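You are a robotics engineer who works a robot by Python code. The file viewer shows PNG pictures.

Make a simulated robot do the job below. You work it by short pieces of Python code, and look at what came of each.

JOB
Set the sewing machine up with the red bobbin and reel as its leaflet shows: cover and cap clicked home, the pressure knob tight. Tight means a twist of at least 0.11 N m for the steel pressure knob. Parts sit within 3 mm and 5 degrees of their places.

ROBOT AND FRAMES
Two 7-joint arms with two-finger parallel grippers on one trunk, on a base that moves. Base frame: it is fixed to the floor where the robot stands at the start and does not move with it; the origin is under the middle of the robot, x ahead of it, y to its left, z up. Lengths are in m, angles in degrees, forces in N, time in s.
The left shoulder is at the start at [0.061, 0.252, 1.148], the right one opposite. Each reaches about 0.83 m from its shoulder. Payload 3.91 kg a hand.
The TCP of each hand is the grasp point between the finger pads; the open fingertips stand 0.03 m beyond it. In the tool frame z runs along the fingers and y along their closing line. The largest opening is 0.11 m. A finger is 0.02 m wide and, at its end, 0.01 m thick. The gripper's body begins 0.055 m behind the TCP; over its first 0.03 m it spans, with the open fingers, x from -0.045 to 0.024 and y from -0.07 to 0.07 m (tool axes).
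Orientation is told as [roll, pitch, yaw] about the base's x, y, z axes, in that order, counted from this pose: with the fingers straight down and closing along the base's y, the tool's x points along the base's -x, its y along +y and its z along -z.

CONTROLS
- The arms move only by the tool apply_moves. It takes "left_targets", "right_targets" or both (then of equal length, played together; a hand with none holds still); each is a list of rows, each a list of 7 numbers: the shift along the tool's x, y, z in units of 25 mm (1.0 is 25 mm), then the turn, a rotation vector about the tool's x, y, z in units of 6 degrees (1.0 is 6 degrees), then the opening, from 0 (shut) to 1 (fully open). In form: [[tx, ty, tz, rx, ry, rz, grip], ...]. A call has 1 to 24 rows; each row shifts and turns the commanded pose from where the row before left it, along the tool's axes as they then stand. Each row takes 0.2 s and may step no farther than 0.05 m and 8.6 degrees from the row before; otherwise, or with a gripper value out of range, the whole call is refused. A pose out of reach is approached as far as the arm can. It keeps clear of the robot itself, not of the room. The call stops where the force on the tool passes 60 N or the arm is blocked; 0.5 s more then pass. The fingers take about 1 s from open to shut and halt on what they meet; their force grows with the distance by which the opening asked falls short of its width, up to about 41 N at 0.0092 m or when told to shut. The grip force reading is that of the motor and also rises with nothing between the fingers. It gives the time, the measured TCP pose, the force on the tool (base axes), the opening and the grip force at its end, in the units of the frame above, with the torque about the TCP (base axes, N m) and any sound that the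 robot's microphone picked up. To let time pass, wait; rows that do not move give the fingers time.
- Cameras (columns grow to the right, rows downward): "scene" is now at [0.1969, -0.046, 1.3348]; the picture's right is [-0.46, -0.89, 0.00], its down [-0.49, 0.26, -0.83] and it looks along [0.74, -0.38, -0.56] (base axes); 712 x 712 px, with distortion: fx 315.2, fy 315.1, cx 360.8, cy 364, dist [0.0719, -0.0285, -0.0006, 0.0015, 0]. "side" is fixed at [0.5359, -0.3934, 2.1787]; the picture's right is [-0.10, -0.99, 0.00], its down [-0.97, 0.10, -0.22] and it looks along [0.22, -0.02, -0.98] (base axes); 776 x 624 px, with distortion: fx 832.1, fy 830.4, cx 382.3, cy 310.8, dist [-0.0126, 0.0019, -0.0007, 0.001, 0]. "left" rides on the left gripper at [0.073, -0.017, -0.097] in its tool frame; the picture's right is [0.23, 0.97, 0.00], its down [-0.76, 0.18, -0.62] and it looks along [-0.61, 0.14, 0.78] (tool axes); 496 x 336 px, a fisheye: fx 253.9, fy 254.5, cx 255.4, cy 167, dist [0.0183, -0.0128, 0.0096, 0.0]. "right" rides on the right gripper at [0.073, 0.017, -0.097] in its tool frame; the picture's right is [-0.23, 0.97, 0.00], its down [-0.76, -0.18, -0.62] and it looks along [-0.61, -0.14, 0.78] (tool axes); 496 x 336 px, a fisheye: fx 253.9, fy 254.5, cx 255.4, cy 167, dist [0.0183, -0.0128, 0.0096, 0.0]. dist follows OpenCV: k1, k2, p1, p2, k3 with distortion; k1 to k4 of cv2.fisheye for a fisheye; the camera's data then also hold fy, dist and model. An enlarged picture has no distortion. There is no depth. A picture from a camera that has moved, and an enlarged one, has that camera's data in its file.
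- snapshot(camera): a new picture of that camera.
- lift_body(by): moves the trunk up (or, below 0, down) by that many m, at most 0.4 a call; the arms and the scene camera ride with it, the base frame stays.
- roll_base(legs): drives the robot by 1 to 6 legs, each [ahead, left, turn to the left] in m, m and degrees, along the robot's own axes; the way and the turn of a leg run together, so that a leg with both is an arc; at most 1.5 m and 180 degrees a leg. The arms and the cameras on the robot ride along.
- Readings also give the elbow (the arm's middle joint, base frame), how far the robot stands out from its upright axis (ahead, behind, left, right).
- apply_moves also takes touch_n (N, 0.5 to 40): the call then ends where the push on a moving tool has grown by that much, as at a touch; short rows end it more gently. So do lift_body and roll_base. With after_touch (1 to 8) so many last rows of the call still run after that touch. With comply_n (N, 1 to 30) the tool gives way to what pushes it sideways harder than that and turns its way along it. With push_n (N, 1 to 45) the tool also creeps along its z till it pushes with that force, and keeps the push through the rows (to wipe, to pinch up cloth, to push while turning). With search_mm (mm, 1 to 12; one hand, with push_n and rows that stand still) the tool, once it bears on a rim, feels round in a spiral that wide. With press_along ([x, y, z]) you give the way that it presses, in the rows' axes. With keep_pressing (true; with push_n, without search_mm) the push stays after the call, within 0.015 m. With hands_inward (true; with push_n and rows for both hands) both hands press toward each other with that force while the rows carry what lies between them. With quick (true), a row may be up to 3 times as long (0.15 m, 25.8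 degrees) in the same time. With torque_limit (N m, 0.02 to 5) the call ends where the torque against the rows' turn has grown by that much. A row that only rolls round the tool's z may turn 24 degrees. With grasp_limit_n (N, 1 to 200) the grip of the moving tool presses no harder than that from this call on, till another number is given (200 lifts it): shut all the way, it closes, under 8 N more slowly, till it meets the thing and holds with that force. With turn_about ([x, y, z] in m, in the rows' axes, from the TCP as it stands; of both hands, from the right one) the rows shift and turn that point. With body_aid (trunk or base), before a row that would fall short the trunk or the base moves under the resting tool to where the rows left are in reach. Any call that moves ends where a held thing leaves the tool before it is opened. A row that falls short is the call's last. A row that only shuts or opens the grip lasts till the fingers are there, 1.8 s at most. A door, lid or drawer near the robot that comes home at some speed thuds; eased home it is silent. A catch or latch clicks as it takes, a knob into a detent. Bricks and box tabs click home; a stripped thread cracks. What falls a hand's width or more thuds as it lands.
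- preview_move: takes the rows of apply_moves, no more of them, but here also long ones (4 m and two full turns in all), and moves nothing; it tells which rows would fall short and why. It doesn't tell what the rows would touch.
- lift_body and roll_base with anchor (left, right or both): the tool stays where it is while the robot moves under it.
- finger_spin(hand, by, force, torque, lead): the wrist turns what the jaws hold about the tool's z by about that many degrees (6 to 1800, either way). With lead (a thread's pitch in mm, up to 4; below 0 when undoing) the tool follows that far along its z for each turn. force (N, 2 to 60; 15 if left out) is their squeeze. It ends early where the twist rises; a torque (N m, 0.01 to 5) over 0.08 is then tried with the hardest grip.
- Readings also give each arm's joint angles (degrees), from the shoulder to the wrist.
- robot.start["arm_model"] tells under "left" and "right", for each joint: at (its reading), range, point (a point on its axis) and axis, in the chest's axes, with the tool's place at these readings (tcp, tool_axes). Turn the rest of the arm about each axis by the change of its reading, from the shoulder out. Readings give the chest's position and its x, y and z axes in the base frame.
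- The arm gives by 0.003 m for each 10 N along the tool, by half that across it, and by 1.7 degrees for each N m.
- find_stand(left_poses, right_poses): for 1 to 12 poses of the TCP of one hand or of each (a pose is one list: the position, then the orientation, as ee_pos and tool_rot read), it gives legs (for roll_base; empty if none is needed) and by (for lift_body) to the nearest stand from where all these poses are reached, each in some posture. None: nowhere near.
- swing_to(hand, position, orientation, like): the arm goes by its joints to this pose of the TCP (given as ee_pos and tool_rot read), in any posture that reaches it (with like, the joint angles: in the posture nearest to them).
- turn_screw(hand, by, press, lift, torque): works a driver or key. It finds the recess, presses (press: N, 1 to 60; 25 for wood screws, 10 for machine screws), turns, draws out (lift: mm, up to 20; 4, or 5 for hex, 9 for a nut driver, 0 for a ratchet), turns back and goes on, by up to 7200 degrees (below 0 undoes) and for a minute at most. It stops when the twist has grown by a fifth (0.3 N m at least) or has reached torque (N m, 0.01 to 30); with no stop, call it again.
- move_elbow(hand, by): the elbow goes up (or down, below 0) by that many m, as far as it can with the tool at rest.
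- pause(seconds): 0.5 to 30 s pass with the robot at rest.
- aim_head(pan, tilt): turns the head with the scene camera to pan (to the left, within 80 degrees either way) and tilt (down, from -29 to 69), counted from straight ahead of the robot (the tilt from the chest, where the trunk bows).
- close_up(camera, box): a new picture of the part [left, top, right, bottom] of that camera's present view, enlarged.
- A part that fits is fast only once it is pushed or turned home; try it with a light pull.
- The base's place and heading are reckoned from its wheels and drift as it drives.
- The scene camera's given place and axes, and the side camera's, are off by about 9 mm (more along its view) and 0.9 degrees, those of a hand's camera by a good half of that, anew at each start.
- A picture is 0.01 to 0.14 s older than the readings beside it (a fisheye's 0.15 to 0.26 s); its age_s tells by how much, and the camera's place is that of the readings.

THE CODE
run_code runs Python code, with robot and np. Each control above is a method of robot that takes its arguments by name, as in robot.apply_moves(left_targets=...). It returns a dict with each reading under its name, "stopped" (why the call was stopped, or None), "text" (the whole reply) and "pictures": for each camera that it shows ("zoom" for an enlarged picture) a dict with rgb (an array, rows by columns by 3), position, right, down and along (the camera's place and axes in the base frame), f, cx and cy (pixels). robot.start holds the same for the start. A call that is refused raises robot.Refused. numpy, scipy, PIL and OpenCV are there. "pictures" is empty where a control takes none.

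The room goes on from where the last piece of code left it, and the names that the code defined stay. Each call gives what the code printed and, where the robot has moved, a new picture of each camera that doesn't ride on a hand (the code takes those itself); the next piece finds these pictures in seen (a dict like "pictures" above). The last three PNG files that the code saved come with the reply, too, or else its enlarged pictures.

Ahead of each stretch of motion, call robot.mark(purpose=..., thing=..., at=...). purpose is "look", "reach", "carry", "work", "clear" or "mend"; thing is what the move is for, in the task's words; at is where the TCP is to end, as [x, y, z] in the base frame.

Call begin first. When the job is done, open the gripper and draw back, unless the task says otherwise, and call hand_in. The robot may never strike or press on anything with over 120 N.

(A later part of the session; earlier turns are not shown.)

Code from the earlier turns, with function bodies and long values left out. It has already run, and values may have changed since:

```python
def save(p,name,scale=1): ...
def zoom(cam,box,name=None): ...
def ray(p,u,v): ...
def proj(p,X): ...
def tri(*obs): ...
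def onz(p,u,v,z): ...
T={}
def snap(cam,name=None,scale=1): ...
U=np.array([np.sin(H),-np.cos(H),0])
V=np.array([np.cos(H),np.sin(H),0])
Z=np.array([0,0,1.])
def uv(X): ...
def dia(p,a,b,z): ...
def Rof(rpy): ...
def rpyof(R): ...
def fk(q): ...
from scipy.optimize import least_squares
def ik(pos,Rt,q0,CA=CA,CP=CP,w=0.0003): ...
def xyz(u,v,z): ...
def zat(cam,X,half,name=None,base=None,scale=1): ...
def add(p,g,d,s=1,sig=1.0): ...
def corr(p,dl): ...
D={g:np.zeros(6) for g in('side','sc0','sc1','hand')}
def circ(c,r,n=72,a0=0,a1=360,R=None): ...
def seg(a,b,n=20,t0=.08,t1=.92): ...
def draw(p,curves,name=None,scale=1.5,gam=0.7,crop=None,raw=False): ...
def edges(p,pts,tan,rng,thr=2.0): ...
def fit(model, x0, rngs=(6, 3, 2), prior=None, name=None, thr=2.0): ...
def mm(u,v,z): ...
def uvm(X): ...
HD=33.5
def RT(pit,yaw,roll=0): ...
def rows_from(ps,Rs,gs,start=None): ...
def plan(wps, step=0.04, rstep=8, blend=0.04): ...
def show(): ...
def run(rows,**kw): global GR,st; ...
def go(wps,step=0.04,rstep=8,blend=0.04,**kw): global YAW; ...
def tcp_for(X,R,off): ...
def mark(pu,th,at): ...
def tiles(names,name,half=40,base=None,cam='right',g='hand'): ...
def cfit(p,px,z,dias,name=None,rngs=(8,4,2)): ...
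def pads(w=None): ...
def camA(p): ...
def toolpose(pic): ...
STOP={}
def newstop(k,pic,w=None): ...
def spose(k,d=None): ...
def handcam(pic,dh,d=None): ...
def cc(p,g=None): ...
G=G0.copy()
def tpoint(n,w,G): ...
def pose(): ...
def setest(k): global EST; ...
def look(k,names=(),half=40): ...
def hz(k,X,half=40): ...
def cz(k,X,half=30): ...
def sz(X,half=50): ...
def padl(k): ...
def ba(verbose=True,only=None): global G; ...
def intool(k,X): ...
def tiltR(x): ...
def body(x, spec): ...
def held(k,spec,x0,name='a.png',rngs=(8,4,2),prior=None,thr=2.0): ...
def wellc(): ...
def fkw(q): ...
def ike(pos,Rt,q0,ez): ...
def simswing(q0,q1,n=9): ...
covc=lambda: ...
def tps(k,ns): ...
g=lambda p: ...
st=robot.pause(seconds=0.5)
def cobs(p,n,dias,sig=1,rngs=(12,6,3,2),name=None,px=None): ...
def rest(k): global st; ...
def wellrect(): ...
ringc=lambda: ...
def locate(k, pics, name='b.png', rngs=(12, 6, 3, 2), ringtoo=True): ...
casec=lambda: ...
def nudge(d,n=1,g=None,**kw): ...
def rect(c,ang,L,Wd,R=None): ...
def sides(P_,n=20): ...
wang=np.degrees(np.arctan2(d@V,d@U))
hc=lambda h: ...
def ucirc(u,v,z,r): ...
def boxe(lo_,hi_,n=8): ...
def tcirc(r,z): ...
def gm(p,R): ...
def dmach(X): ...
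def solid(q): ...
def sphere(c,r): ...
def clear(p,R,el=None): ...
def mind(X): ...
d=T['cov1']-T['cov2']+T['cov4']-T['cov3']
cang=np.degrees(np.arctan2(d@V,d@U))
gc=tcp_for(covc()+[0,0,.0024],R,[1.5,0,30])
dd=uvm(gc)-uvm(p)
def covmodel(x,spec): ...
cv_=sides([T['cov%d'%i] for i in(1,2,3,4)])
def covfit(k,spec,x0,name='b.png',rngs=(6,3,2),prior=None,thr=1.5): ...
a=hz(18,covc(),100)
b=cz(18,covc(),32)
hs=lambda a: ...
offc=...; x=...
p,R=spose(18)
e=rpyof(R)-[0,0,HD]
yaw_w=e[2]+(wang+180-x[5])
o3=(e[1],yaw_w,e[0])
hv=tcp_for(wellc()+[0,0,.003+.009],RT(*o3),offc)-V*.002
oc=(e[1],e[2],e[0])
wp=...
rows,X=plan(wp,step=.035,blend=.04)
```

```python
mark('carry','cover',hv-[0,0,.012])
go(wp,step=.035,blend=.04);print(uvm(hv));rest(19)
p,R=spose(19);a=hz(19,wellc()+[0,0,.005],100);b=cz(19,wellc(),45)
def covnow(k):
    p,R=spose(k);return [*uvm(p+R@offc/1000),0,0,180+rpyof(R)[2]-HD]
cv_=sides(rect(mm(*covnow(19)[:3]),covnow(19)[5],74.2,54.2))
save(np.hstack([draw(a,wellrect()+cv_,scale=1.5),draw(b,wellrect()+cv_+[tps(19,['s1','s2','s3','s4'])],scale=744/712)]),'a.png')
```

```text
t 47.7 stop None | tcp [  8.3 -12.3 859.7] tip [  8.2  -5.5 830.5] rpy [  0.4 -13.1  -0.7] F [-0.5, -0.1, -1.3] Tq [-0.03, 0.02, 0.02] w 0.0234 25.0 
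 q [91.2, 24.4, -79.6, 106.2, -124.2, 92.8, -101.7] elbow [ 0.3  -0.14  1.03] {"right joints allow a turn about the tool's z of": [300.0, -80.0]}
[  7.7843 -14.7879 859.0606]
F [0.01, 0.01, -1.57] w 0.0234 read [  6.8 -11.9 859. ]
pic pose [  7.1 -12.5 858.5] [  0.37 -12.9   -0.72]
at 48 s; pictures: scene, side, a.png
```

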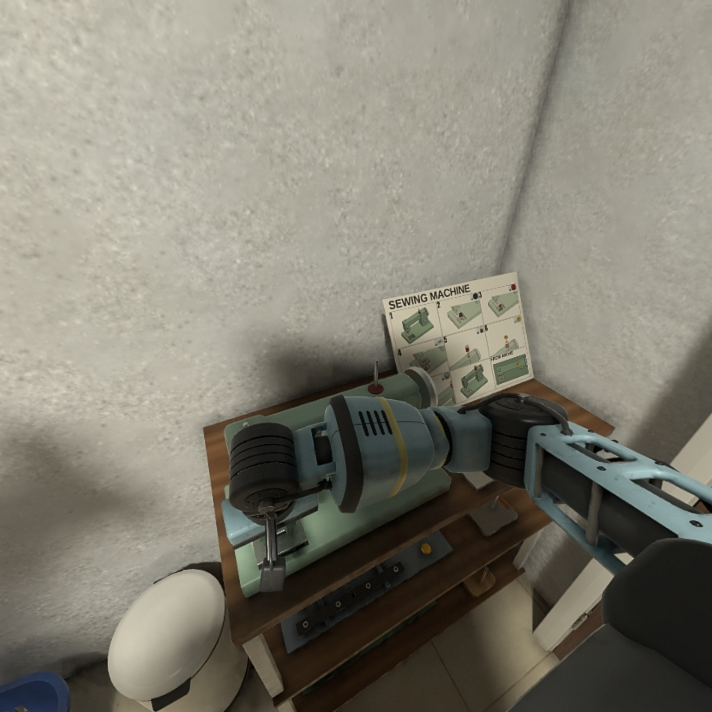

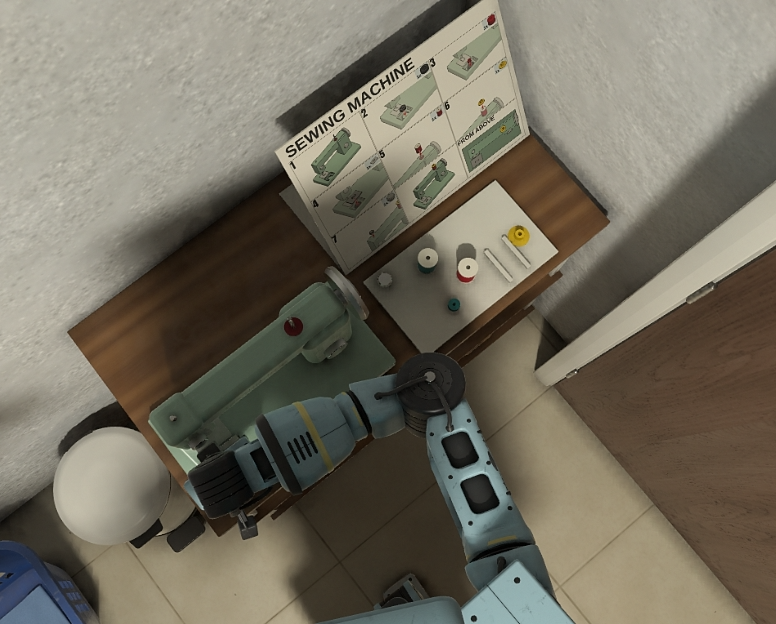

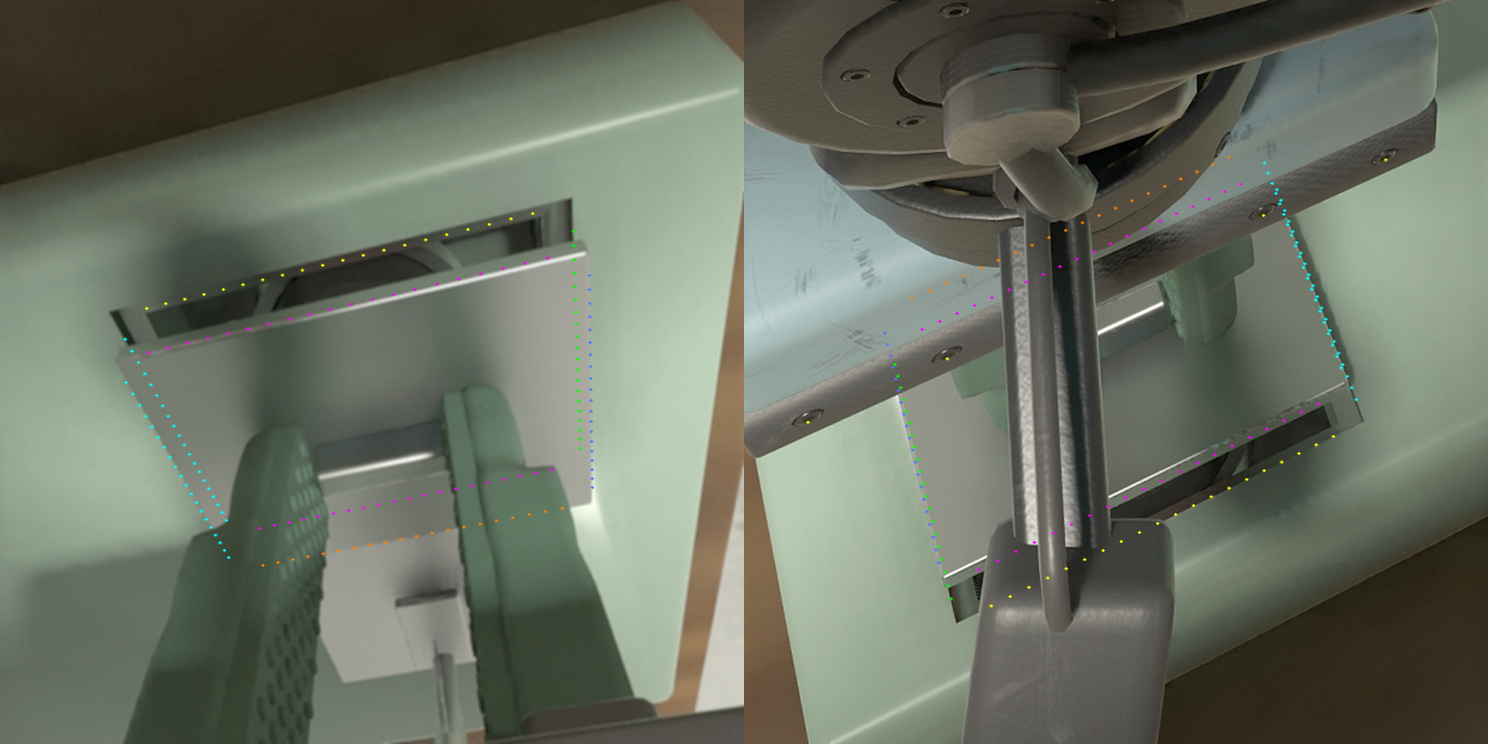

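```python
add(a,'hand',dict(w_fr=(108,311),w_fl=(572,198.5)),1.5,.8)
add(b,'sc1',{'@19:s1':(807-744,417),'@19:s2':(947-744,354.5),'@19:s3':(1263-744,211.5),'@19:s4':(1385-744,156.5),'w_fr':(1364-744,420.5),'w_fl':(956.5-744,622.5)},744/712,1)
ba(False)
p,R=spose(19)
a1=hz(19,T['w_fr']+[0,0,.005]-U*.012+V*.006,45);a2=hz(19,T['w_fl']+[0,0,.005]+U*.012+V*.006,45)
x,offc2=covfit(19,hs(a)+[(a1,2,-3,.55,.97),(a1,3,0,.05,.6),(a2,2,-3,.03,.45),(a2,1,0,.35,.95),(b,2,-3,.45,.95),(b,3,0,.05,.6)],covnow(19),rngs=(3,2,1.5),name=None)
cv_=sides(rect(mm(*x[:3]),x[5],74.2,54.2,tiltR(x)))+sides(rect(mm(*x[:3])-[0,0,.003],x[5],74.2,54.2,tiltR(x)))[2:3]
save(np.hstack([draw(p_,wellrect()+cv_,scale=1.5) for p_ in(a1,a2)]),'a.png')
d=T['w_br']-T['w_bl']+T['w_fr']-T['w_fl'];wang=np.degrees(np.arctan2(d@V,d@U));d=T['w_fr']-T['w_fl']
print(uvm(wellc()),wang,np.degrees(np.arctan2(d@V,d@U)),np.round(covnow(19),2))
```

```text
rms 0.5488441721968857
stop 17 [ 0.18 -1.04  0.11 -0.03 -0.05 -0.02 34.79] [401.8 -14.6 823.1] [  0.27 -12.98 -84.67]
stop 18 [ 0.  -0.   0.  -0.  -0.   0.  23.4] [400.9 -14.4 823.1] [  0.24 -12.92 -84.65]
stop 19 [ 0.61  0.34 -0.19  0.1  -0.02  0.02 23.4 ] [  7.2 -11.8 858.3] [  0.44 -12.97  -0.72]
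fit [  6.87  -7.35 826.62   0.18   0.08 179.25] med 0.25 n 219
in tool [ 2.8   0.12 31.86] level at pitch -12.79 roll 0.35 long axis [-0.0008  1.      0.0063]
[  7.6079  -8.7259 815.4714] -0.5618587163608837 -0.6644703160308056 [  6.89  -7.5  826.66   0.     0.   179.28]
at 48 s; pictures: a.png
```

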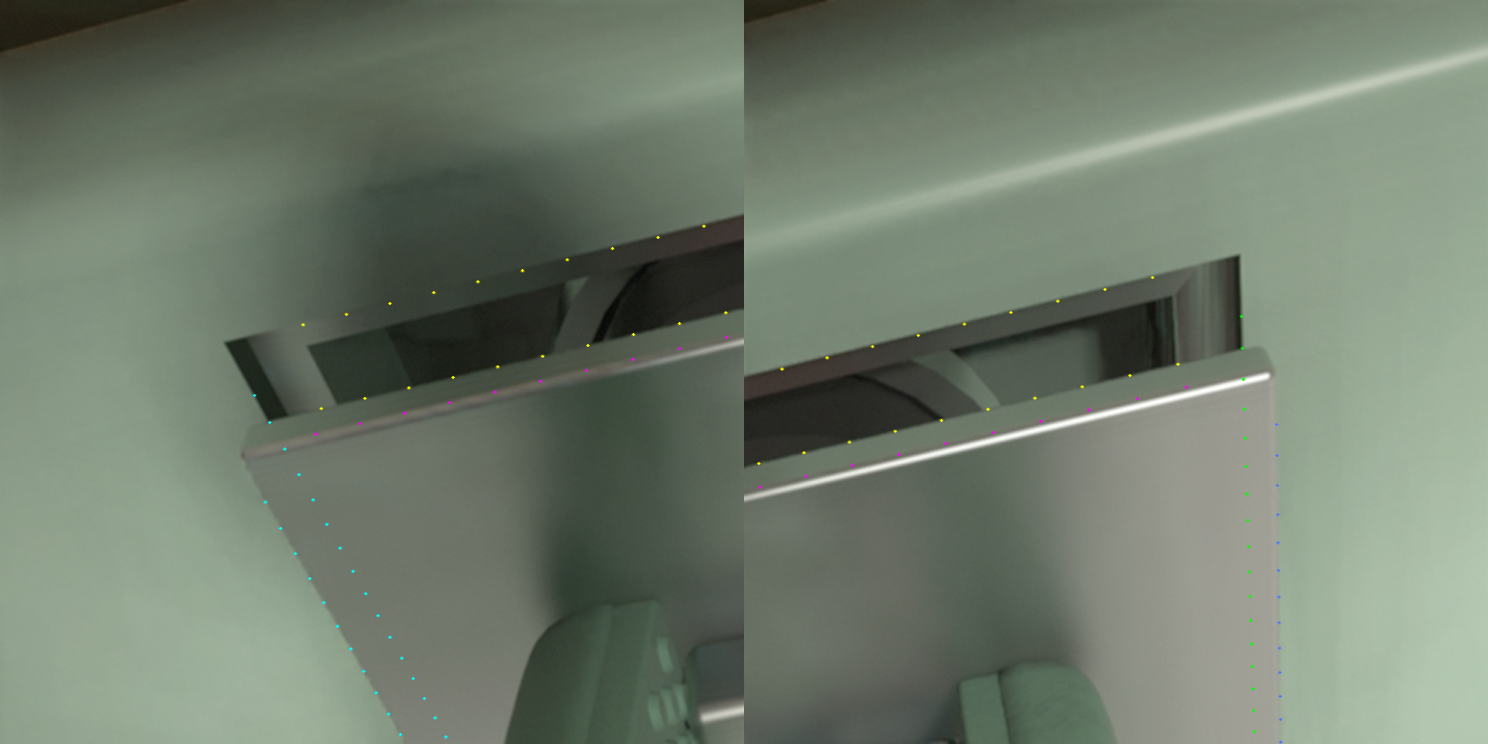

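```python
nudge([[.7,-1.3,-4],[.7,-1.3,-7]])
def covcheck(k):
    p,R=spose(k)
    a1=hz(k,T['w_fr']-U*.008+V*.004,30);a2=hz(k,T['w_fl']+U*.008+V*.004,30);b=cz(k,wellc(),45)
    x=covnow(k);cv_=sides(rect(mm(*x[:3]),x[5],74.2,54.2))
    save(np.hstack([draw(p_,[np.array([T['w_fr'],T['w_fl']])]+cv_,scale=1.5) for p_ in(a1,a2)]),'a.png')
    draw(b,[tps(k,['s1','s2','s3','s4'])],'b.png',1.5);print(np.round(x,2),uvm(wellc()));return a1,a2,b
rest(20);a1,a2,b=covcheck(20)
```

```text
t 48.9 stop None | tcp [  8.  -13.5 850.7] tip [  7.9  -6.7 821.5] rpy [  0.4 -13.1  -0.7] F [0.1, -0.3, -1.1] Tq [0.0, 0.02, -0.05] w 0.0234 25.3 
 q [90.6, 24.6, -80.1, 106.1, -124.9, 92.1, -101.6] elbow [ 0.31 -0.15  1.02] {"right joints allow a turn about the tool's z of": [300.0, -80.0]}
F [-0.01, 0.08, -1.34] w 0.0234 read [  8.  -13.5 850.7]
pic pose [  6.8 -13.6 851.3] [  0.45 -12.86  -0.57]
[  6.51  -9.4  819.66   0.     0.   179.43] [  7.6079  -8.7259 815.4714]
at 49 s; pictures: scene, side, a.png, b.png
```

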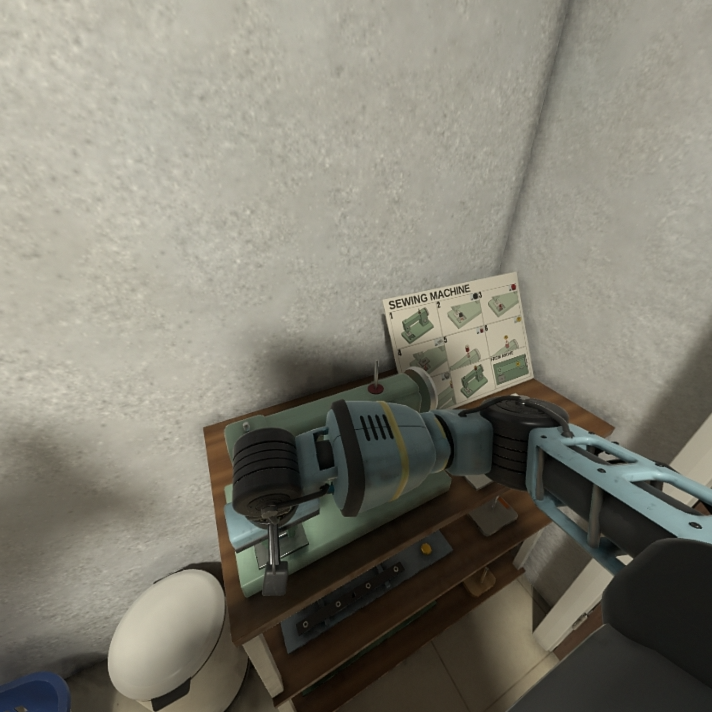

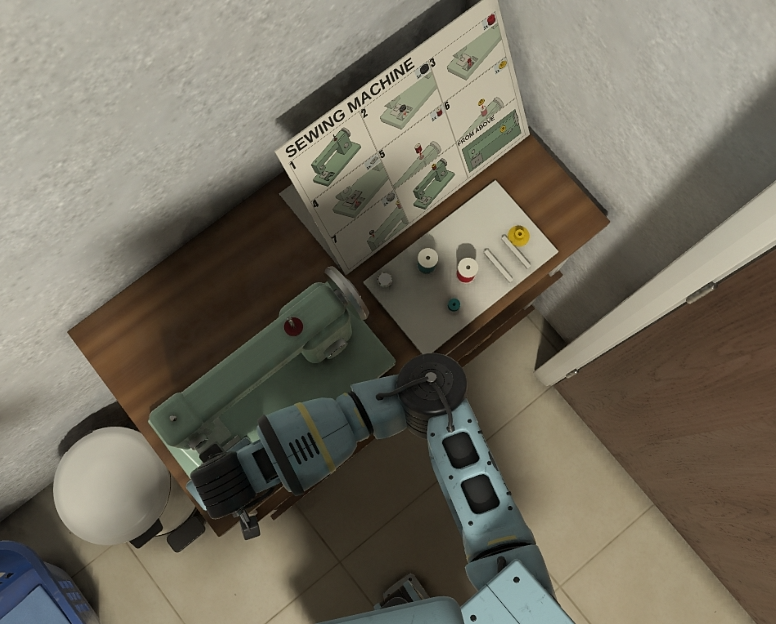

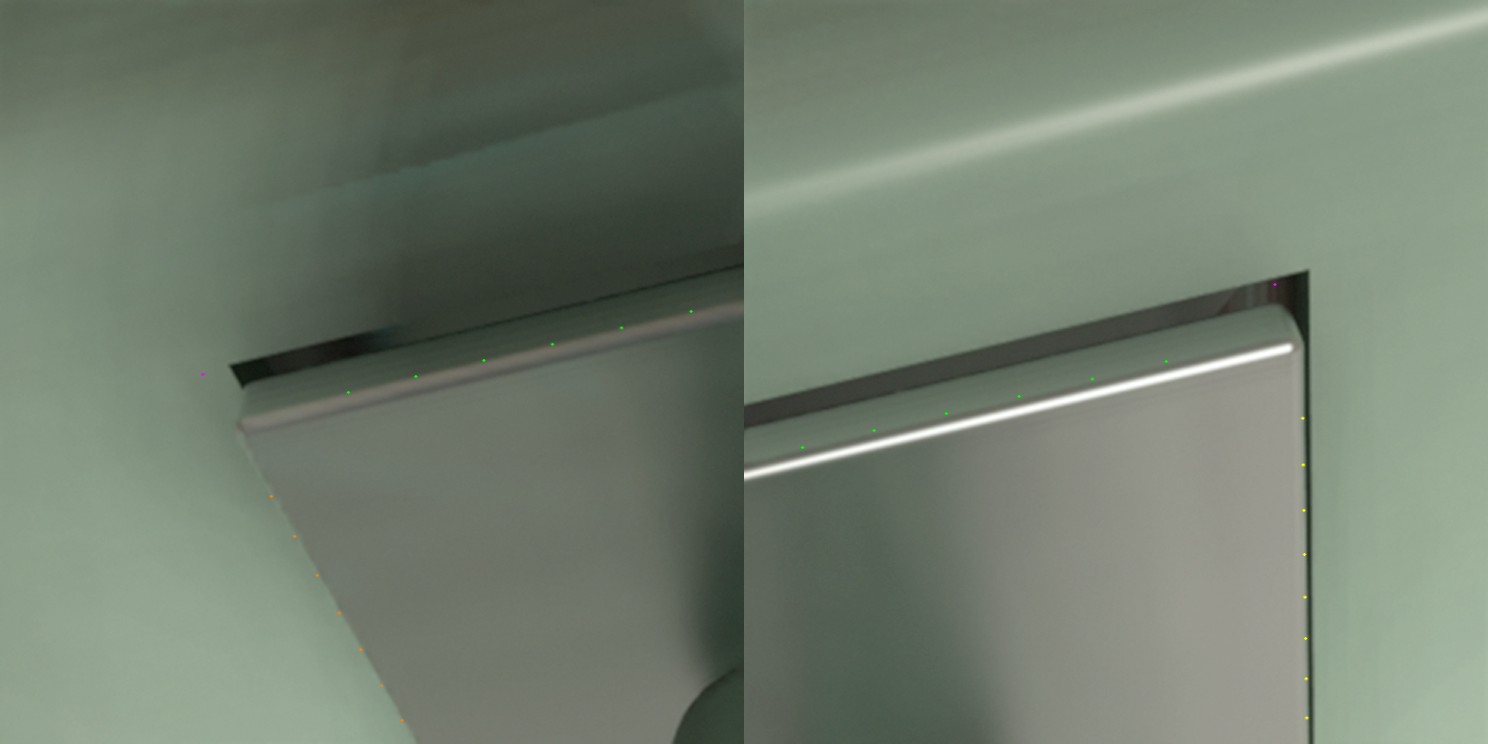

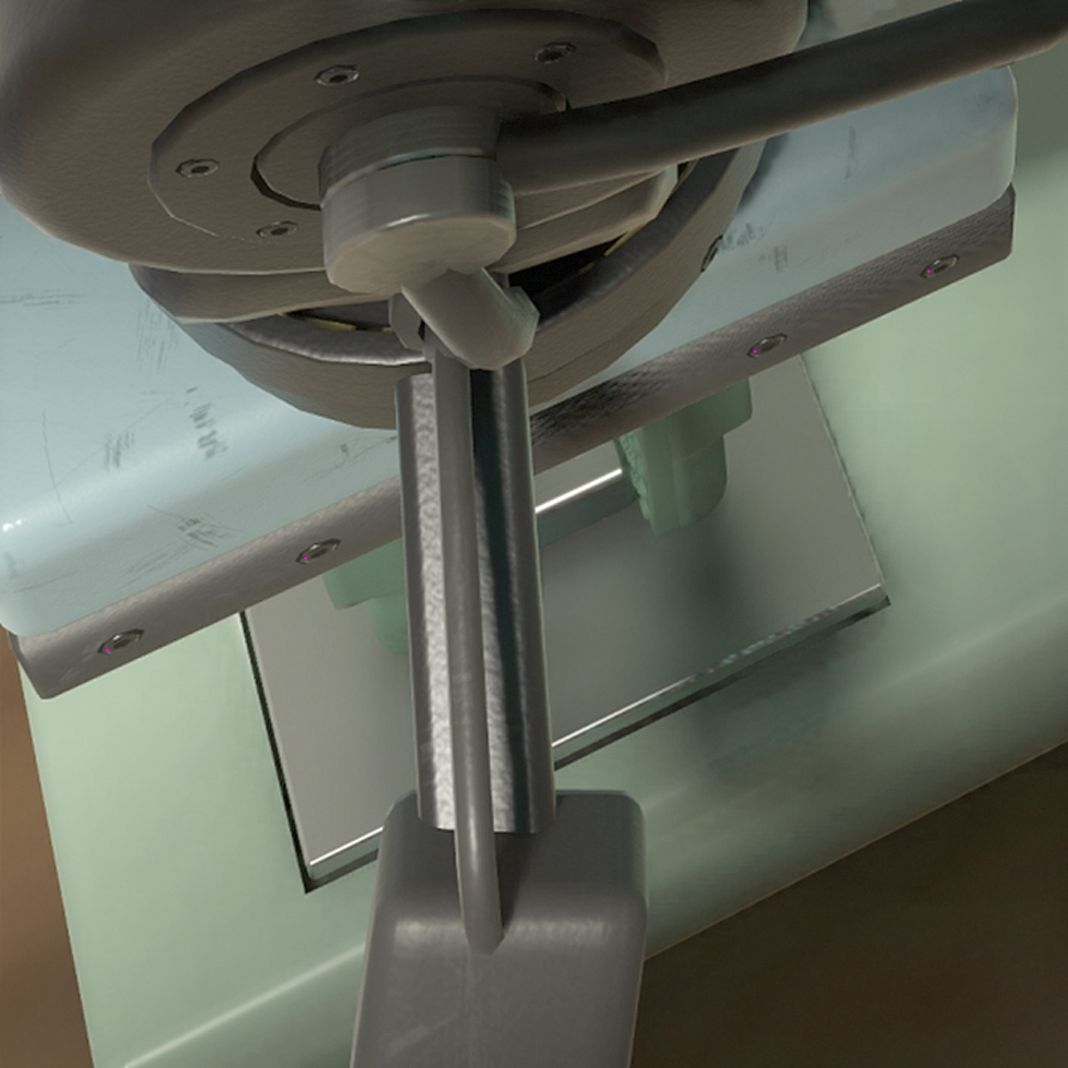

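```python
def resect(k,obs):
    # obs: (pic, name, u, v, scale); pose of one stop against known points
    def f(d):
        r=[];p,R=spose(k,d)
        for pic,n,u,v,s in obs:
            X=p+R@tpoint(n[1:],STOP[k]['w'],G) if n[0]=='@' else T[n]
            q=handcam(pic,D['hand'],d) if pic['g']=='hand' else cc(pic)
            r+=list(proj(q,X)[0]-((np.array([u,v])+.5)/s-.5))
        return np.r_[r,d/[.9,.9,.9,.1,.1,.1]]
    s=least_squares(f,np.zeros(6),loss='soft_l1');STOP[k]['d']=s.x;print('d',s.x.round(2),'res',s.fun.round(1),'tool',uvm(spose(k)[0]))
resect(20,[(a1,'w_fr',228,365,1.5),(a2,'w_fl',1309.5-744,270,1.5),(b,'@s1',121,642,1.5),(b,'@s2',318.5,551.5,1.5),(b,'@s3',767,346,1.5),(b,'@s4',939.5,267,1.5)])
print(np.array(covnow(20))-[*uvm(wellc()),0,0,180+wang])
```

```text
d [ 1.08 -1.11 -0.26  0.03 -0.09 -0.09] res [-0.1 -0.  -0.1  0.4 -0.1  0.1  0.  -0.1 -0.2 -0.3  0.3 -0.7  1.2 -1.2 -0.3  0.3 -0.9 -0.9] tool [  8.3338 -13.3118 851.0375]
[ 0.4395 -0.3294  3.9326  0.      0.     -0.0951]
at 49 s; pictures: none, as the robot has not moved
```

```python
p,R=pose();mark('work','cover',p-[0,0,.004])
nudge([[-.4,.3,-.8],[-.4,.3,-2.5],[-.4,.3,-4],[-.4,.4,-5.5],[-.4,.5,-7],[-.4,.6,-8.5],[-.4,.7,-10]],touch_n=20)
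print(st['text'][-400:])
look(21);a1,a2,b=covcheck(21)
```

```text
t 51.0 stop None | tcp [  7.3 -13.7 848.9] tip [  7.3  -6.8 819.7] rpy [  0.1 -13.2  -0.7] F [-1.9, -3.2, 13.2] Tq [-0.05, 0.04, -0.04] w 0.0234 24.2 
 q [90.3, 24.3, -80.5, 105.5, -125.3, 91.9, -101.7] elbow [ 0.3  -0.14  1.02] {"right joints allow a turn about the tool's z of": [300.0, -80.0], 'heard': 'snap'}
ow: [0.6612, -0.4831, 1.0183]
right joints allow a turn about the tool's z of: [300.0, -80.0]
trunk travel left (down, up): [-0.411, 0.103]
robot x, y, heading: [0.1713, -0.3732, 33.4]
stands out: [0.51, 0.287, 0.606, 0.424]
chest position: [0.2052, -0.3511, 1.1572]
chest axes: [[0.7522, 0.4983, -0.4312], [-0.5522, 0.8337, 0.0001], [0.3595, 0.238, 0.9023]]
head pan, tilt: [-27.6, 33.9]
heard: snap
pic pose [  7.3 -13.5 847.4] [  0.06 -13.    -0.55]
[  7.21  -9.18 815.81   0.     0.   179.45] [  7.6079  -8.7259 815.4714]
at 51 s; pictures: scene, side, a.png, b.png
```

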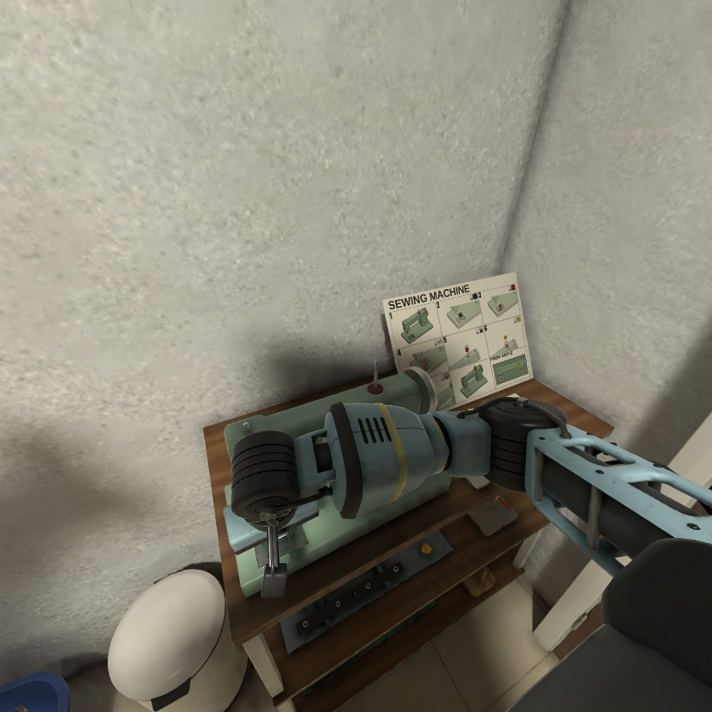

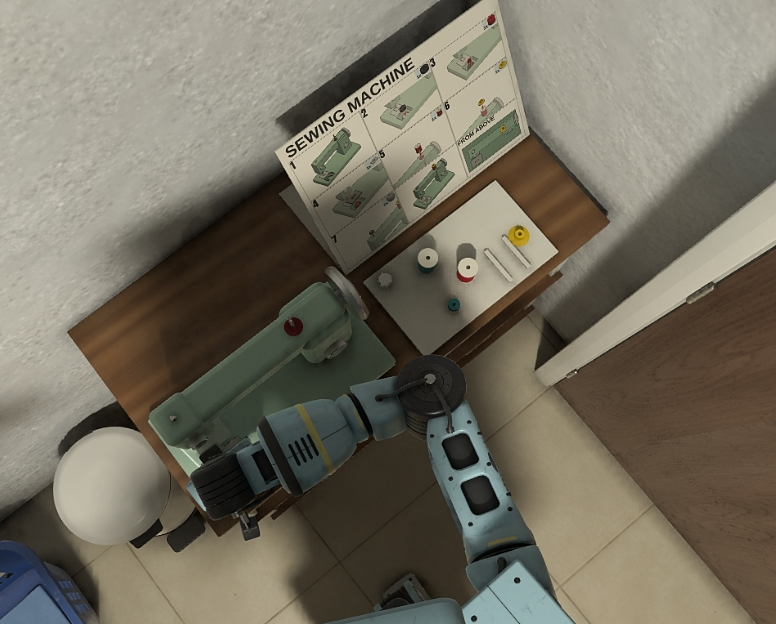

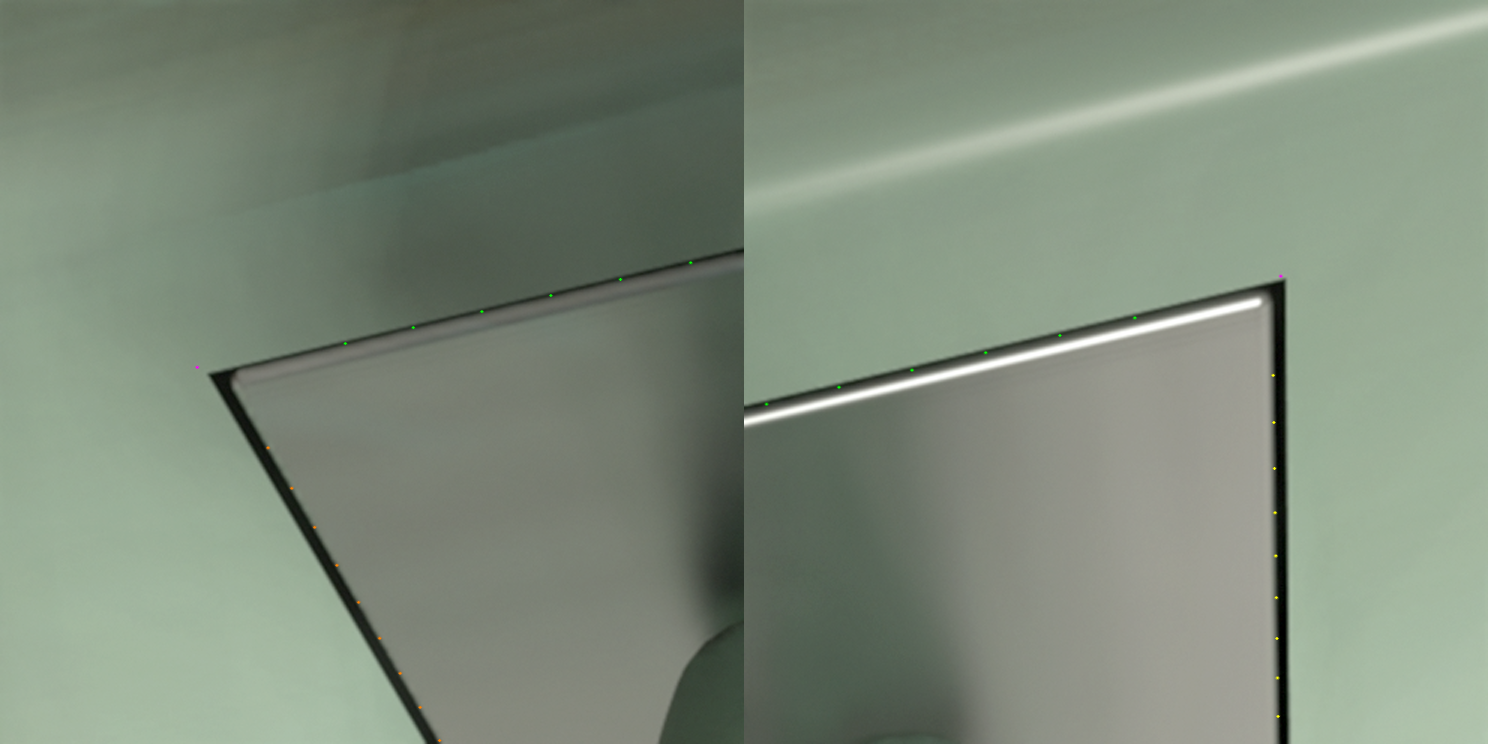

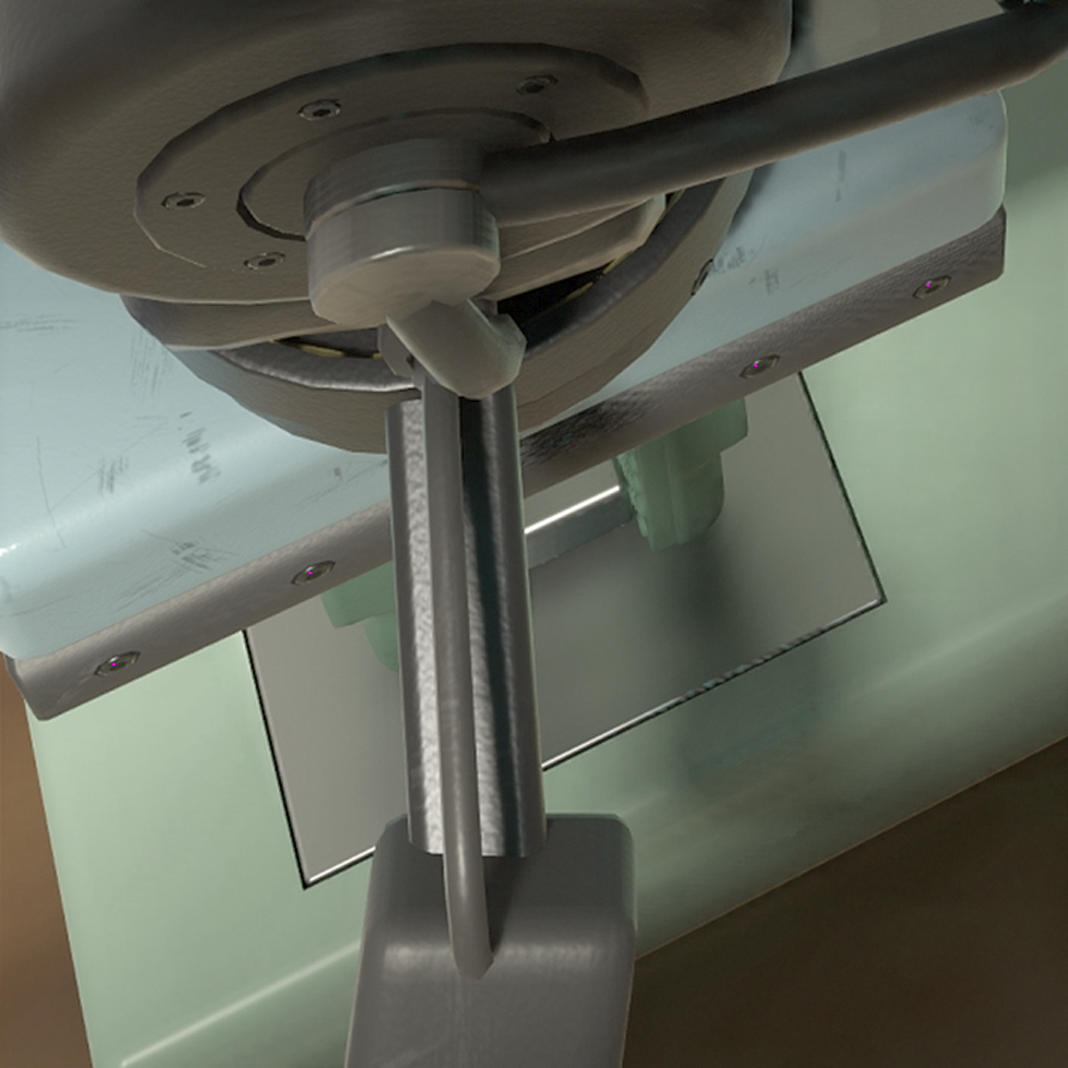

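```python
nudge([0,-.15,1.5])
F=st['right_force'][2]
if F>5:
    nudge([0,-.4,5.8],3)
rest(22);a1,a2,b=covcheck(22)
```

```text
t 51.3 stop None | tcp [  7.3 -13.7 848.9] tip [  7.3  -6.8 819.7] rpy [  0.1 -13.2  -0.7] F [-1.1, -3.5, 10.9] Tq [0.02, 0.0, -0.03] w 0.0234 24.6 
 q [90.3, 24.3, -80.5, 105.6, -125.3, 92.0, -101.6] elbow [ 0.3  -0.14  1.02] {"right joints allow a turn about the tool's z of": [300.0, -80.0]}
t 52.1 stop None | tcp [  7.3 -13.7 848.9] tip [  7.4  -6.9 819.7] rpy [  0.  -13.1  -0.7] F [-0.2, 0.7, -1.4] Tq [0.11, -0.03, -0.02] w 0.0234 24.8 
 q [90.4, 24.3, -80.5, 105.8, -125.2, 92.1, -101.5] elbow [ 0.3  -0.14  1.02] {"right joints allow a turn about the tool's z of": [300.0, -80.0]}
F [-0.45, -0.09, -2.94] w 0.0234 read [  7.3 -13.7 848.9]
pic pose [  7.3 -13.4 847.4] [ -0.03 -12.91  -0.54]
[  7.27  -9.17 815.77   0.     0.   179.46] [  7.6079  -8.7259 815.4714]
at 53 s; pictures: scene, side, a.png, b.png
```

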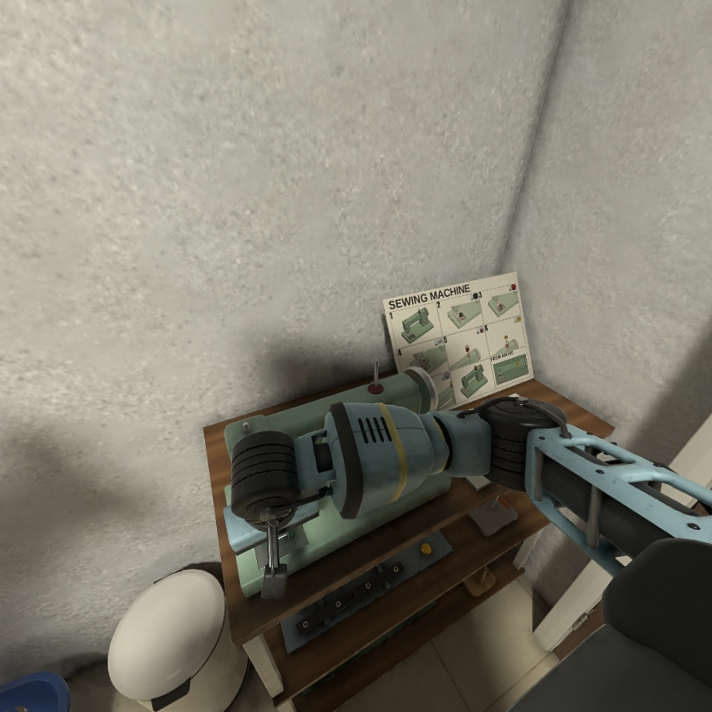

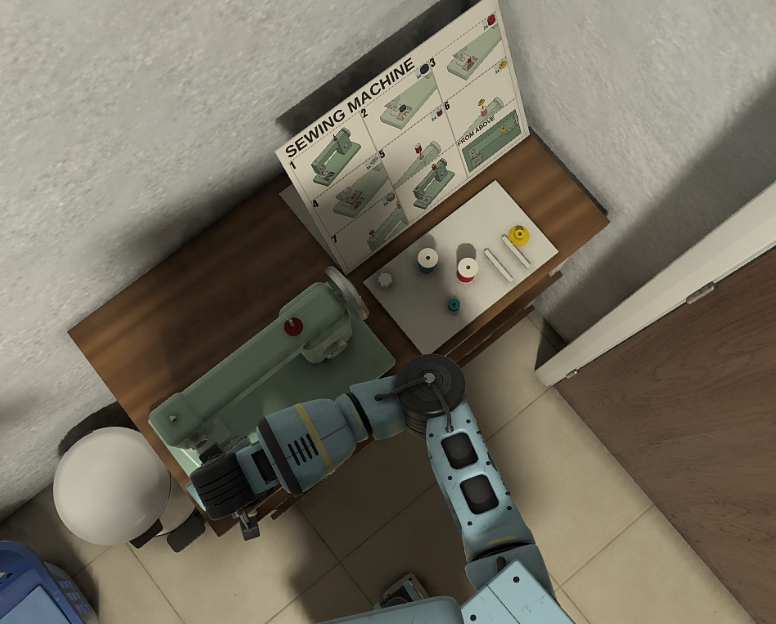

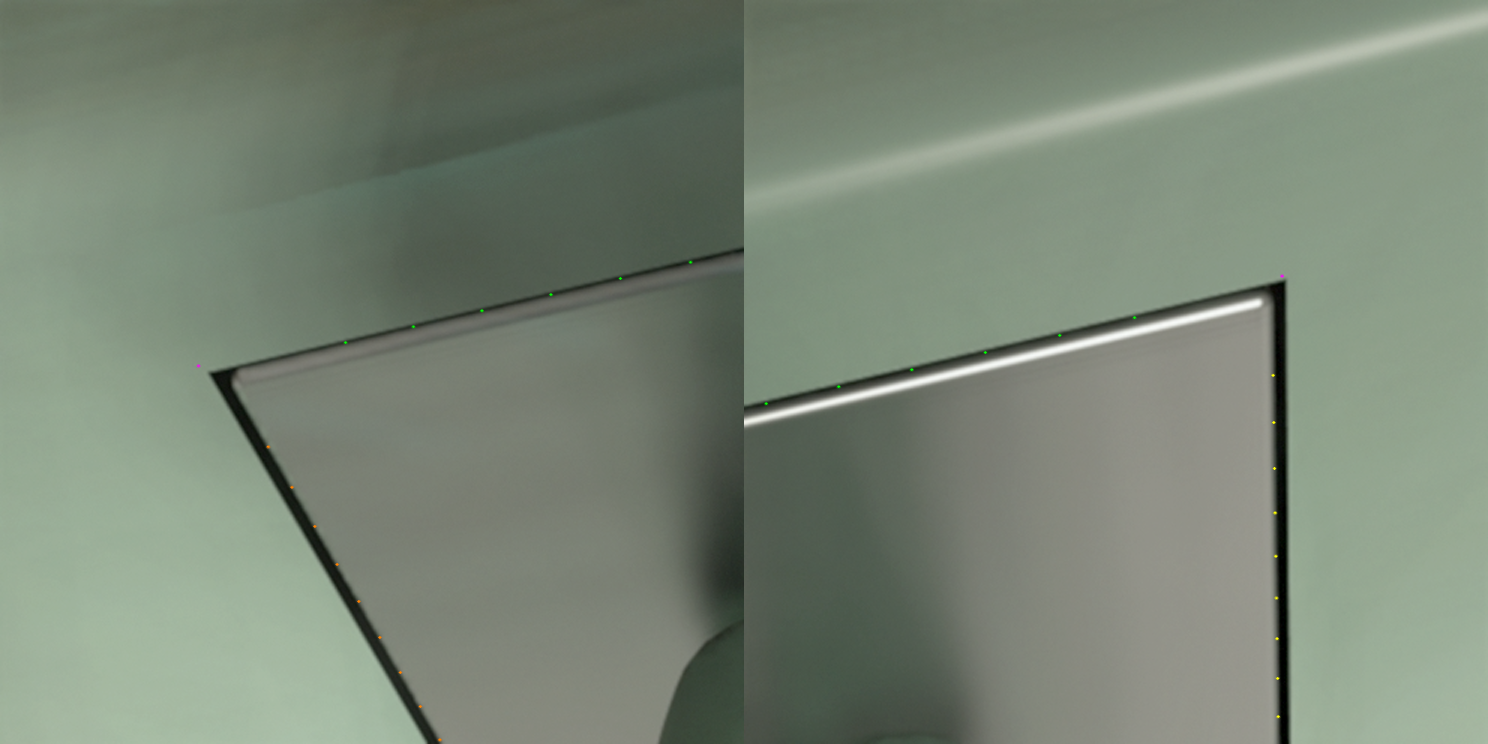

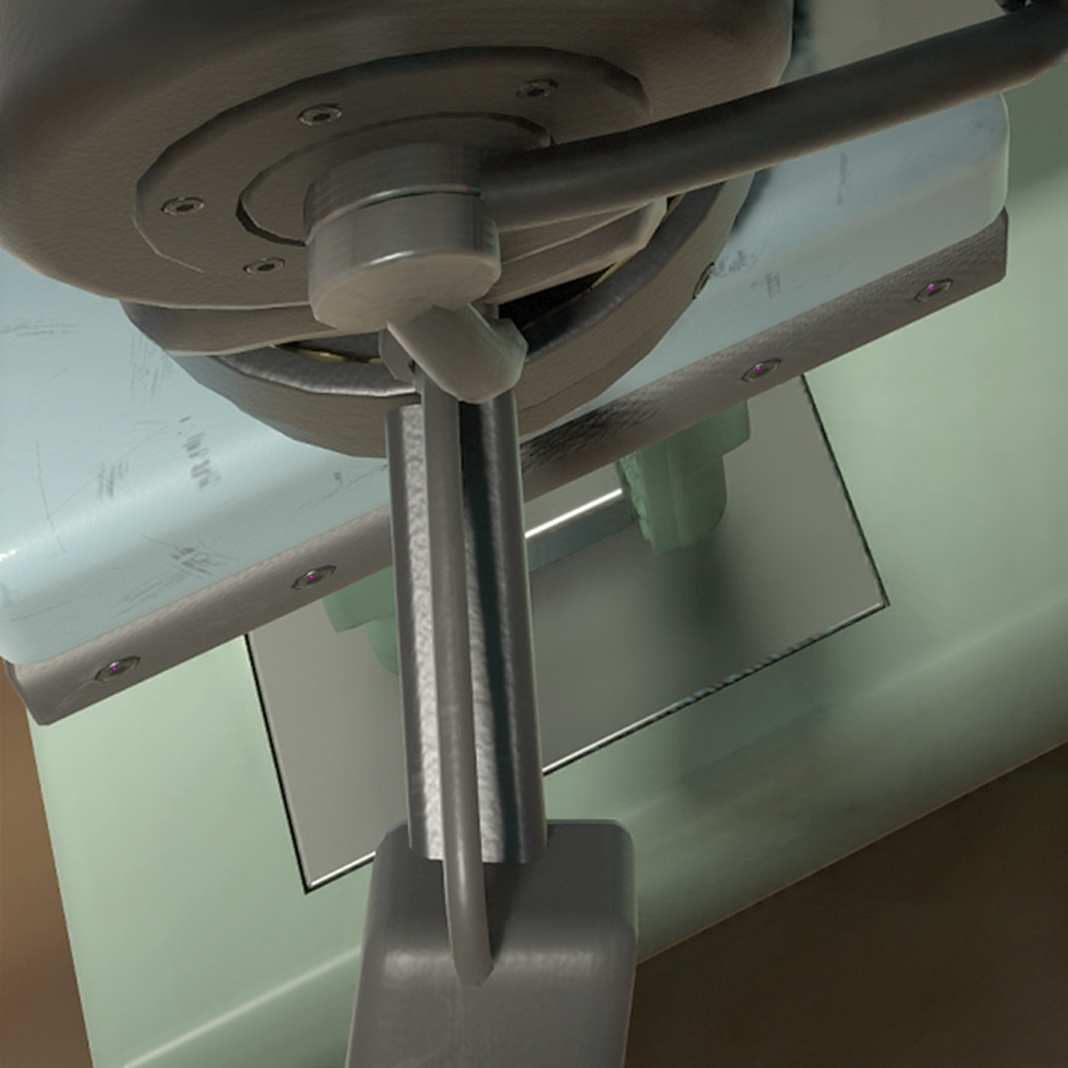

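```python
p,R=pose();mark('clear','cover',p+[0,0,.04])
nudge([0,0,-.5],g=.036)
setest(22);p,R=pose();p=p+[0,0,.001];e=rpyof(R)-[0,0,HD];o3=(e[1],e[2],e[0])
orl=(0,-22);gr=tcp_for(T['reel']-[0,0,.028],RT(*orl),[0,0,30]);hr_=gr+[0,0,.045]
wp=[(p+[0,0,.022]-V*.004,o3,.04),(p+[0,0,.055]-V*.05+U*.02,o3,.054),(mm(200,-90,915),(-8,-8),.054),(mm(430,-60,925),(-2,-20),.054),(hr_+[0,0,.035],orl,.054),(hr_,orl,.054)]
rows,X=plan(wp,blend=.05);print(len(rows),mind(X),robot.preview_move(right_targets=rows[:24])['text'])
mark('reach','red reel',gr)
go(wp,blend=.05);print(uvm(hr_));rest(23)
a=hz(23,T['reel']-[0,0,.01],60);b=cz(23,T['reel']+[0,0,.03],45)
save(np.hstack([draw(a,padl(23)+[circ(T['reel'],.017)],scale=1.5),draw(b,padl(23)+[circ(T['reel'],.017),tps(23,['s1','s2','s3','s4'])],scale=744/712)]),'a.png')
```

```text
t 53.2 stop None | tcp [  7.3 -13.4 849.3] tip [  7.3  -6.6 820.1] rpy [  0.1 -13.1  -0.7] F [-0.5, 0.2, -0.5] Tq [-0.04, 0.01, 0.02] w 0.0365 0.1 
 q [90.4, 24.3, -80.5, 105.7, -125.2, 92.0, -101.5] elbow [ 0.3  -0.14  1.02] {"right joints allow a turn about the tool's z of": [300.0, -80.0]}
17 [9, 36, 57, 64, 74, 74, 72, 63, 53, 46, 38, 37, 63, 91, 113, 132, 132] every row is in reach
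t 57.1 stop None | tcp [513.4  -9.7 877.2] tip [513.2  -9.7 847.2] rpy [  0.2   0.1 -22.1] F [0.3, 0.1, 0.2] Tq [0.02, -0.02, 0.0] w 0.0534 0.1 
 q [87.1, 72.8, -66.3, 77.6, -96.9, 84.4, -154.5] elbow [ 0.5  -0.32  1.1 ] {"right joints allow a turn about the tool's z of": [320.0, -10.0]}
[513.6564  -7.6179 878.4758]
F [-0.05, 0.17, -0.27] w 0.0534 read [513.6  -9.8 877.5]
pic pose [512.9  -9.5 876.3] [  0.17  -0.01 -22.  ]
at 58 s; pictures: scene, side, a.png
```

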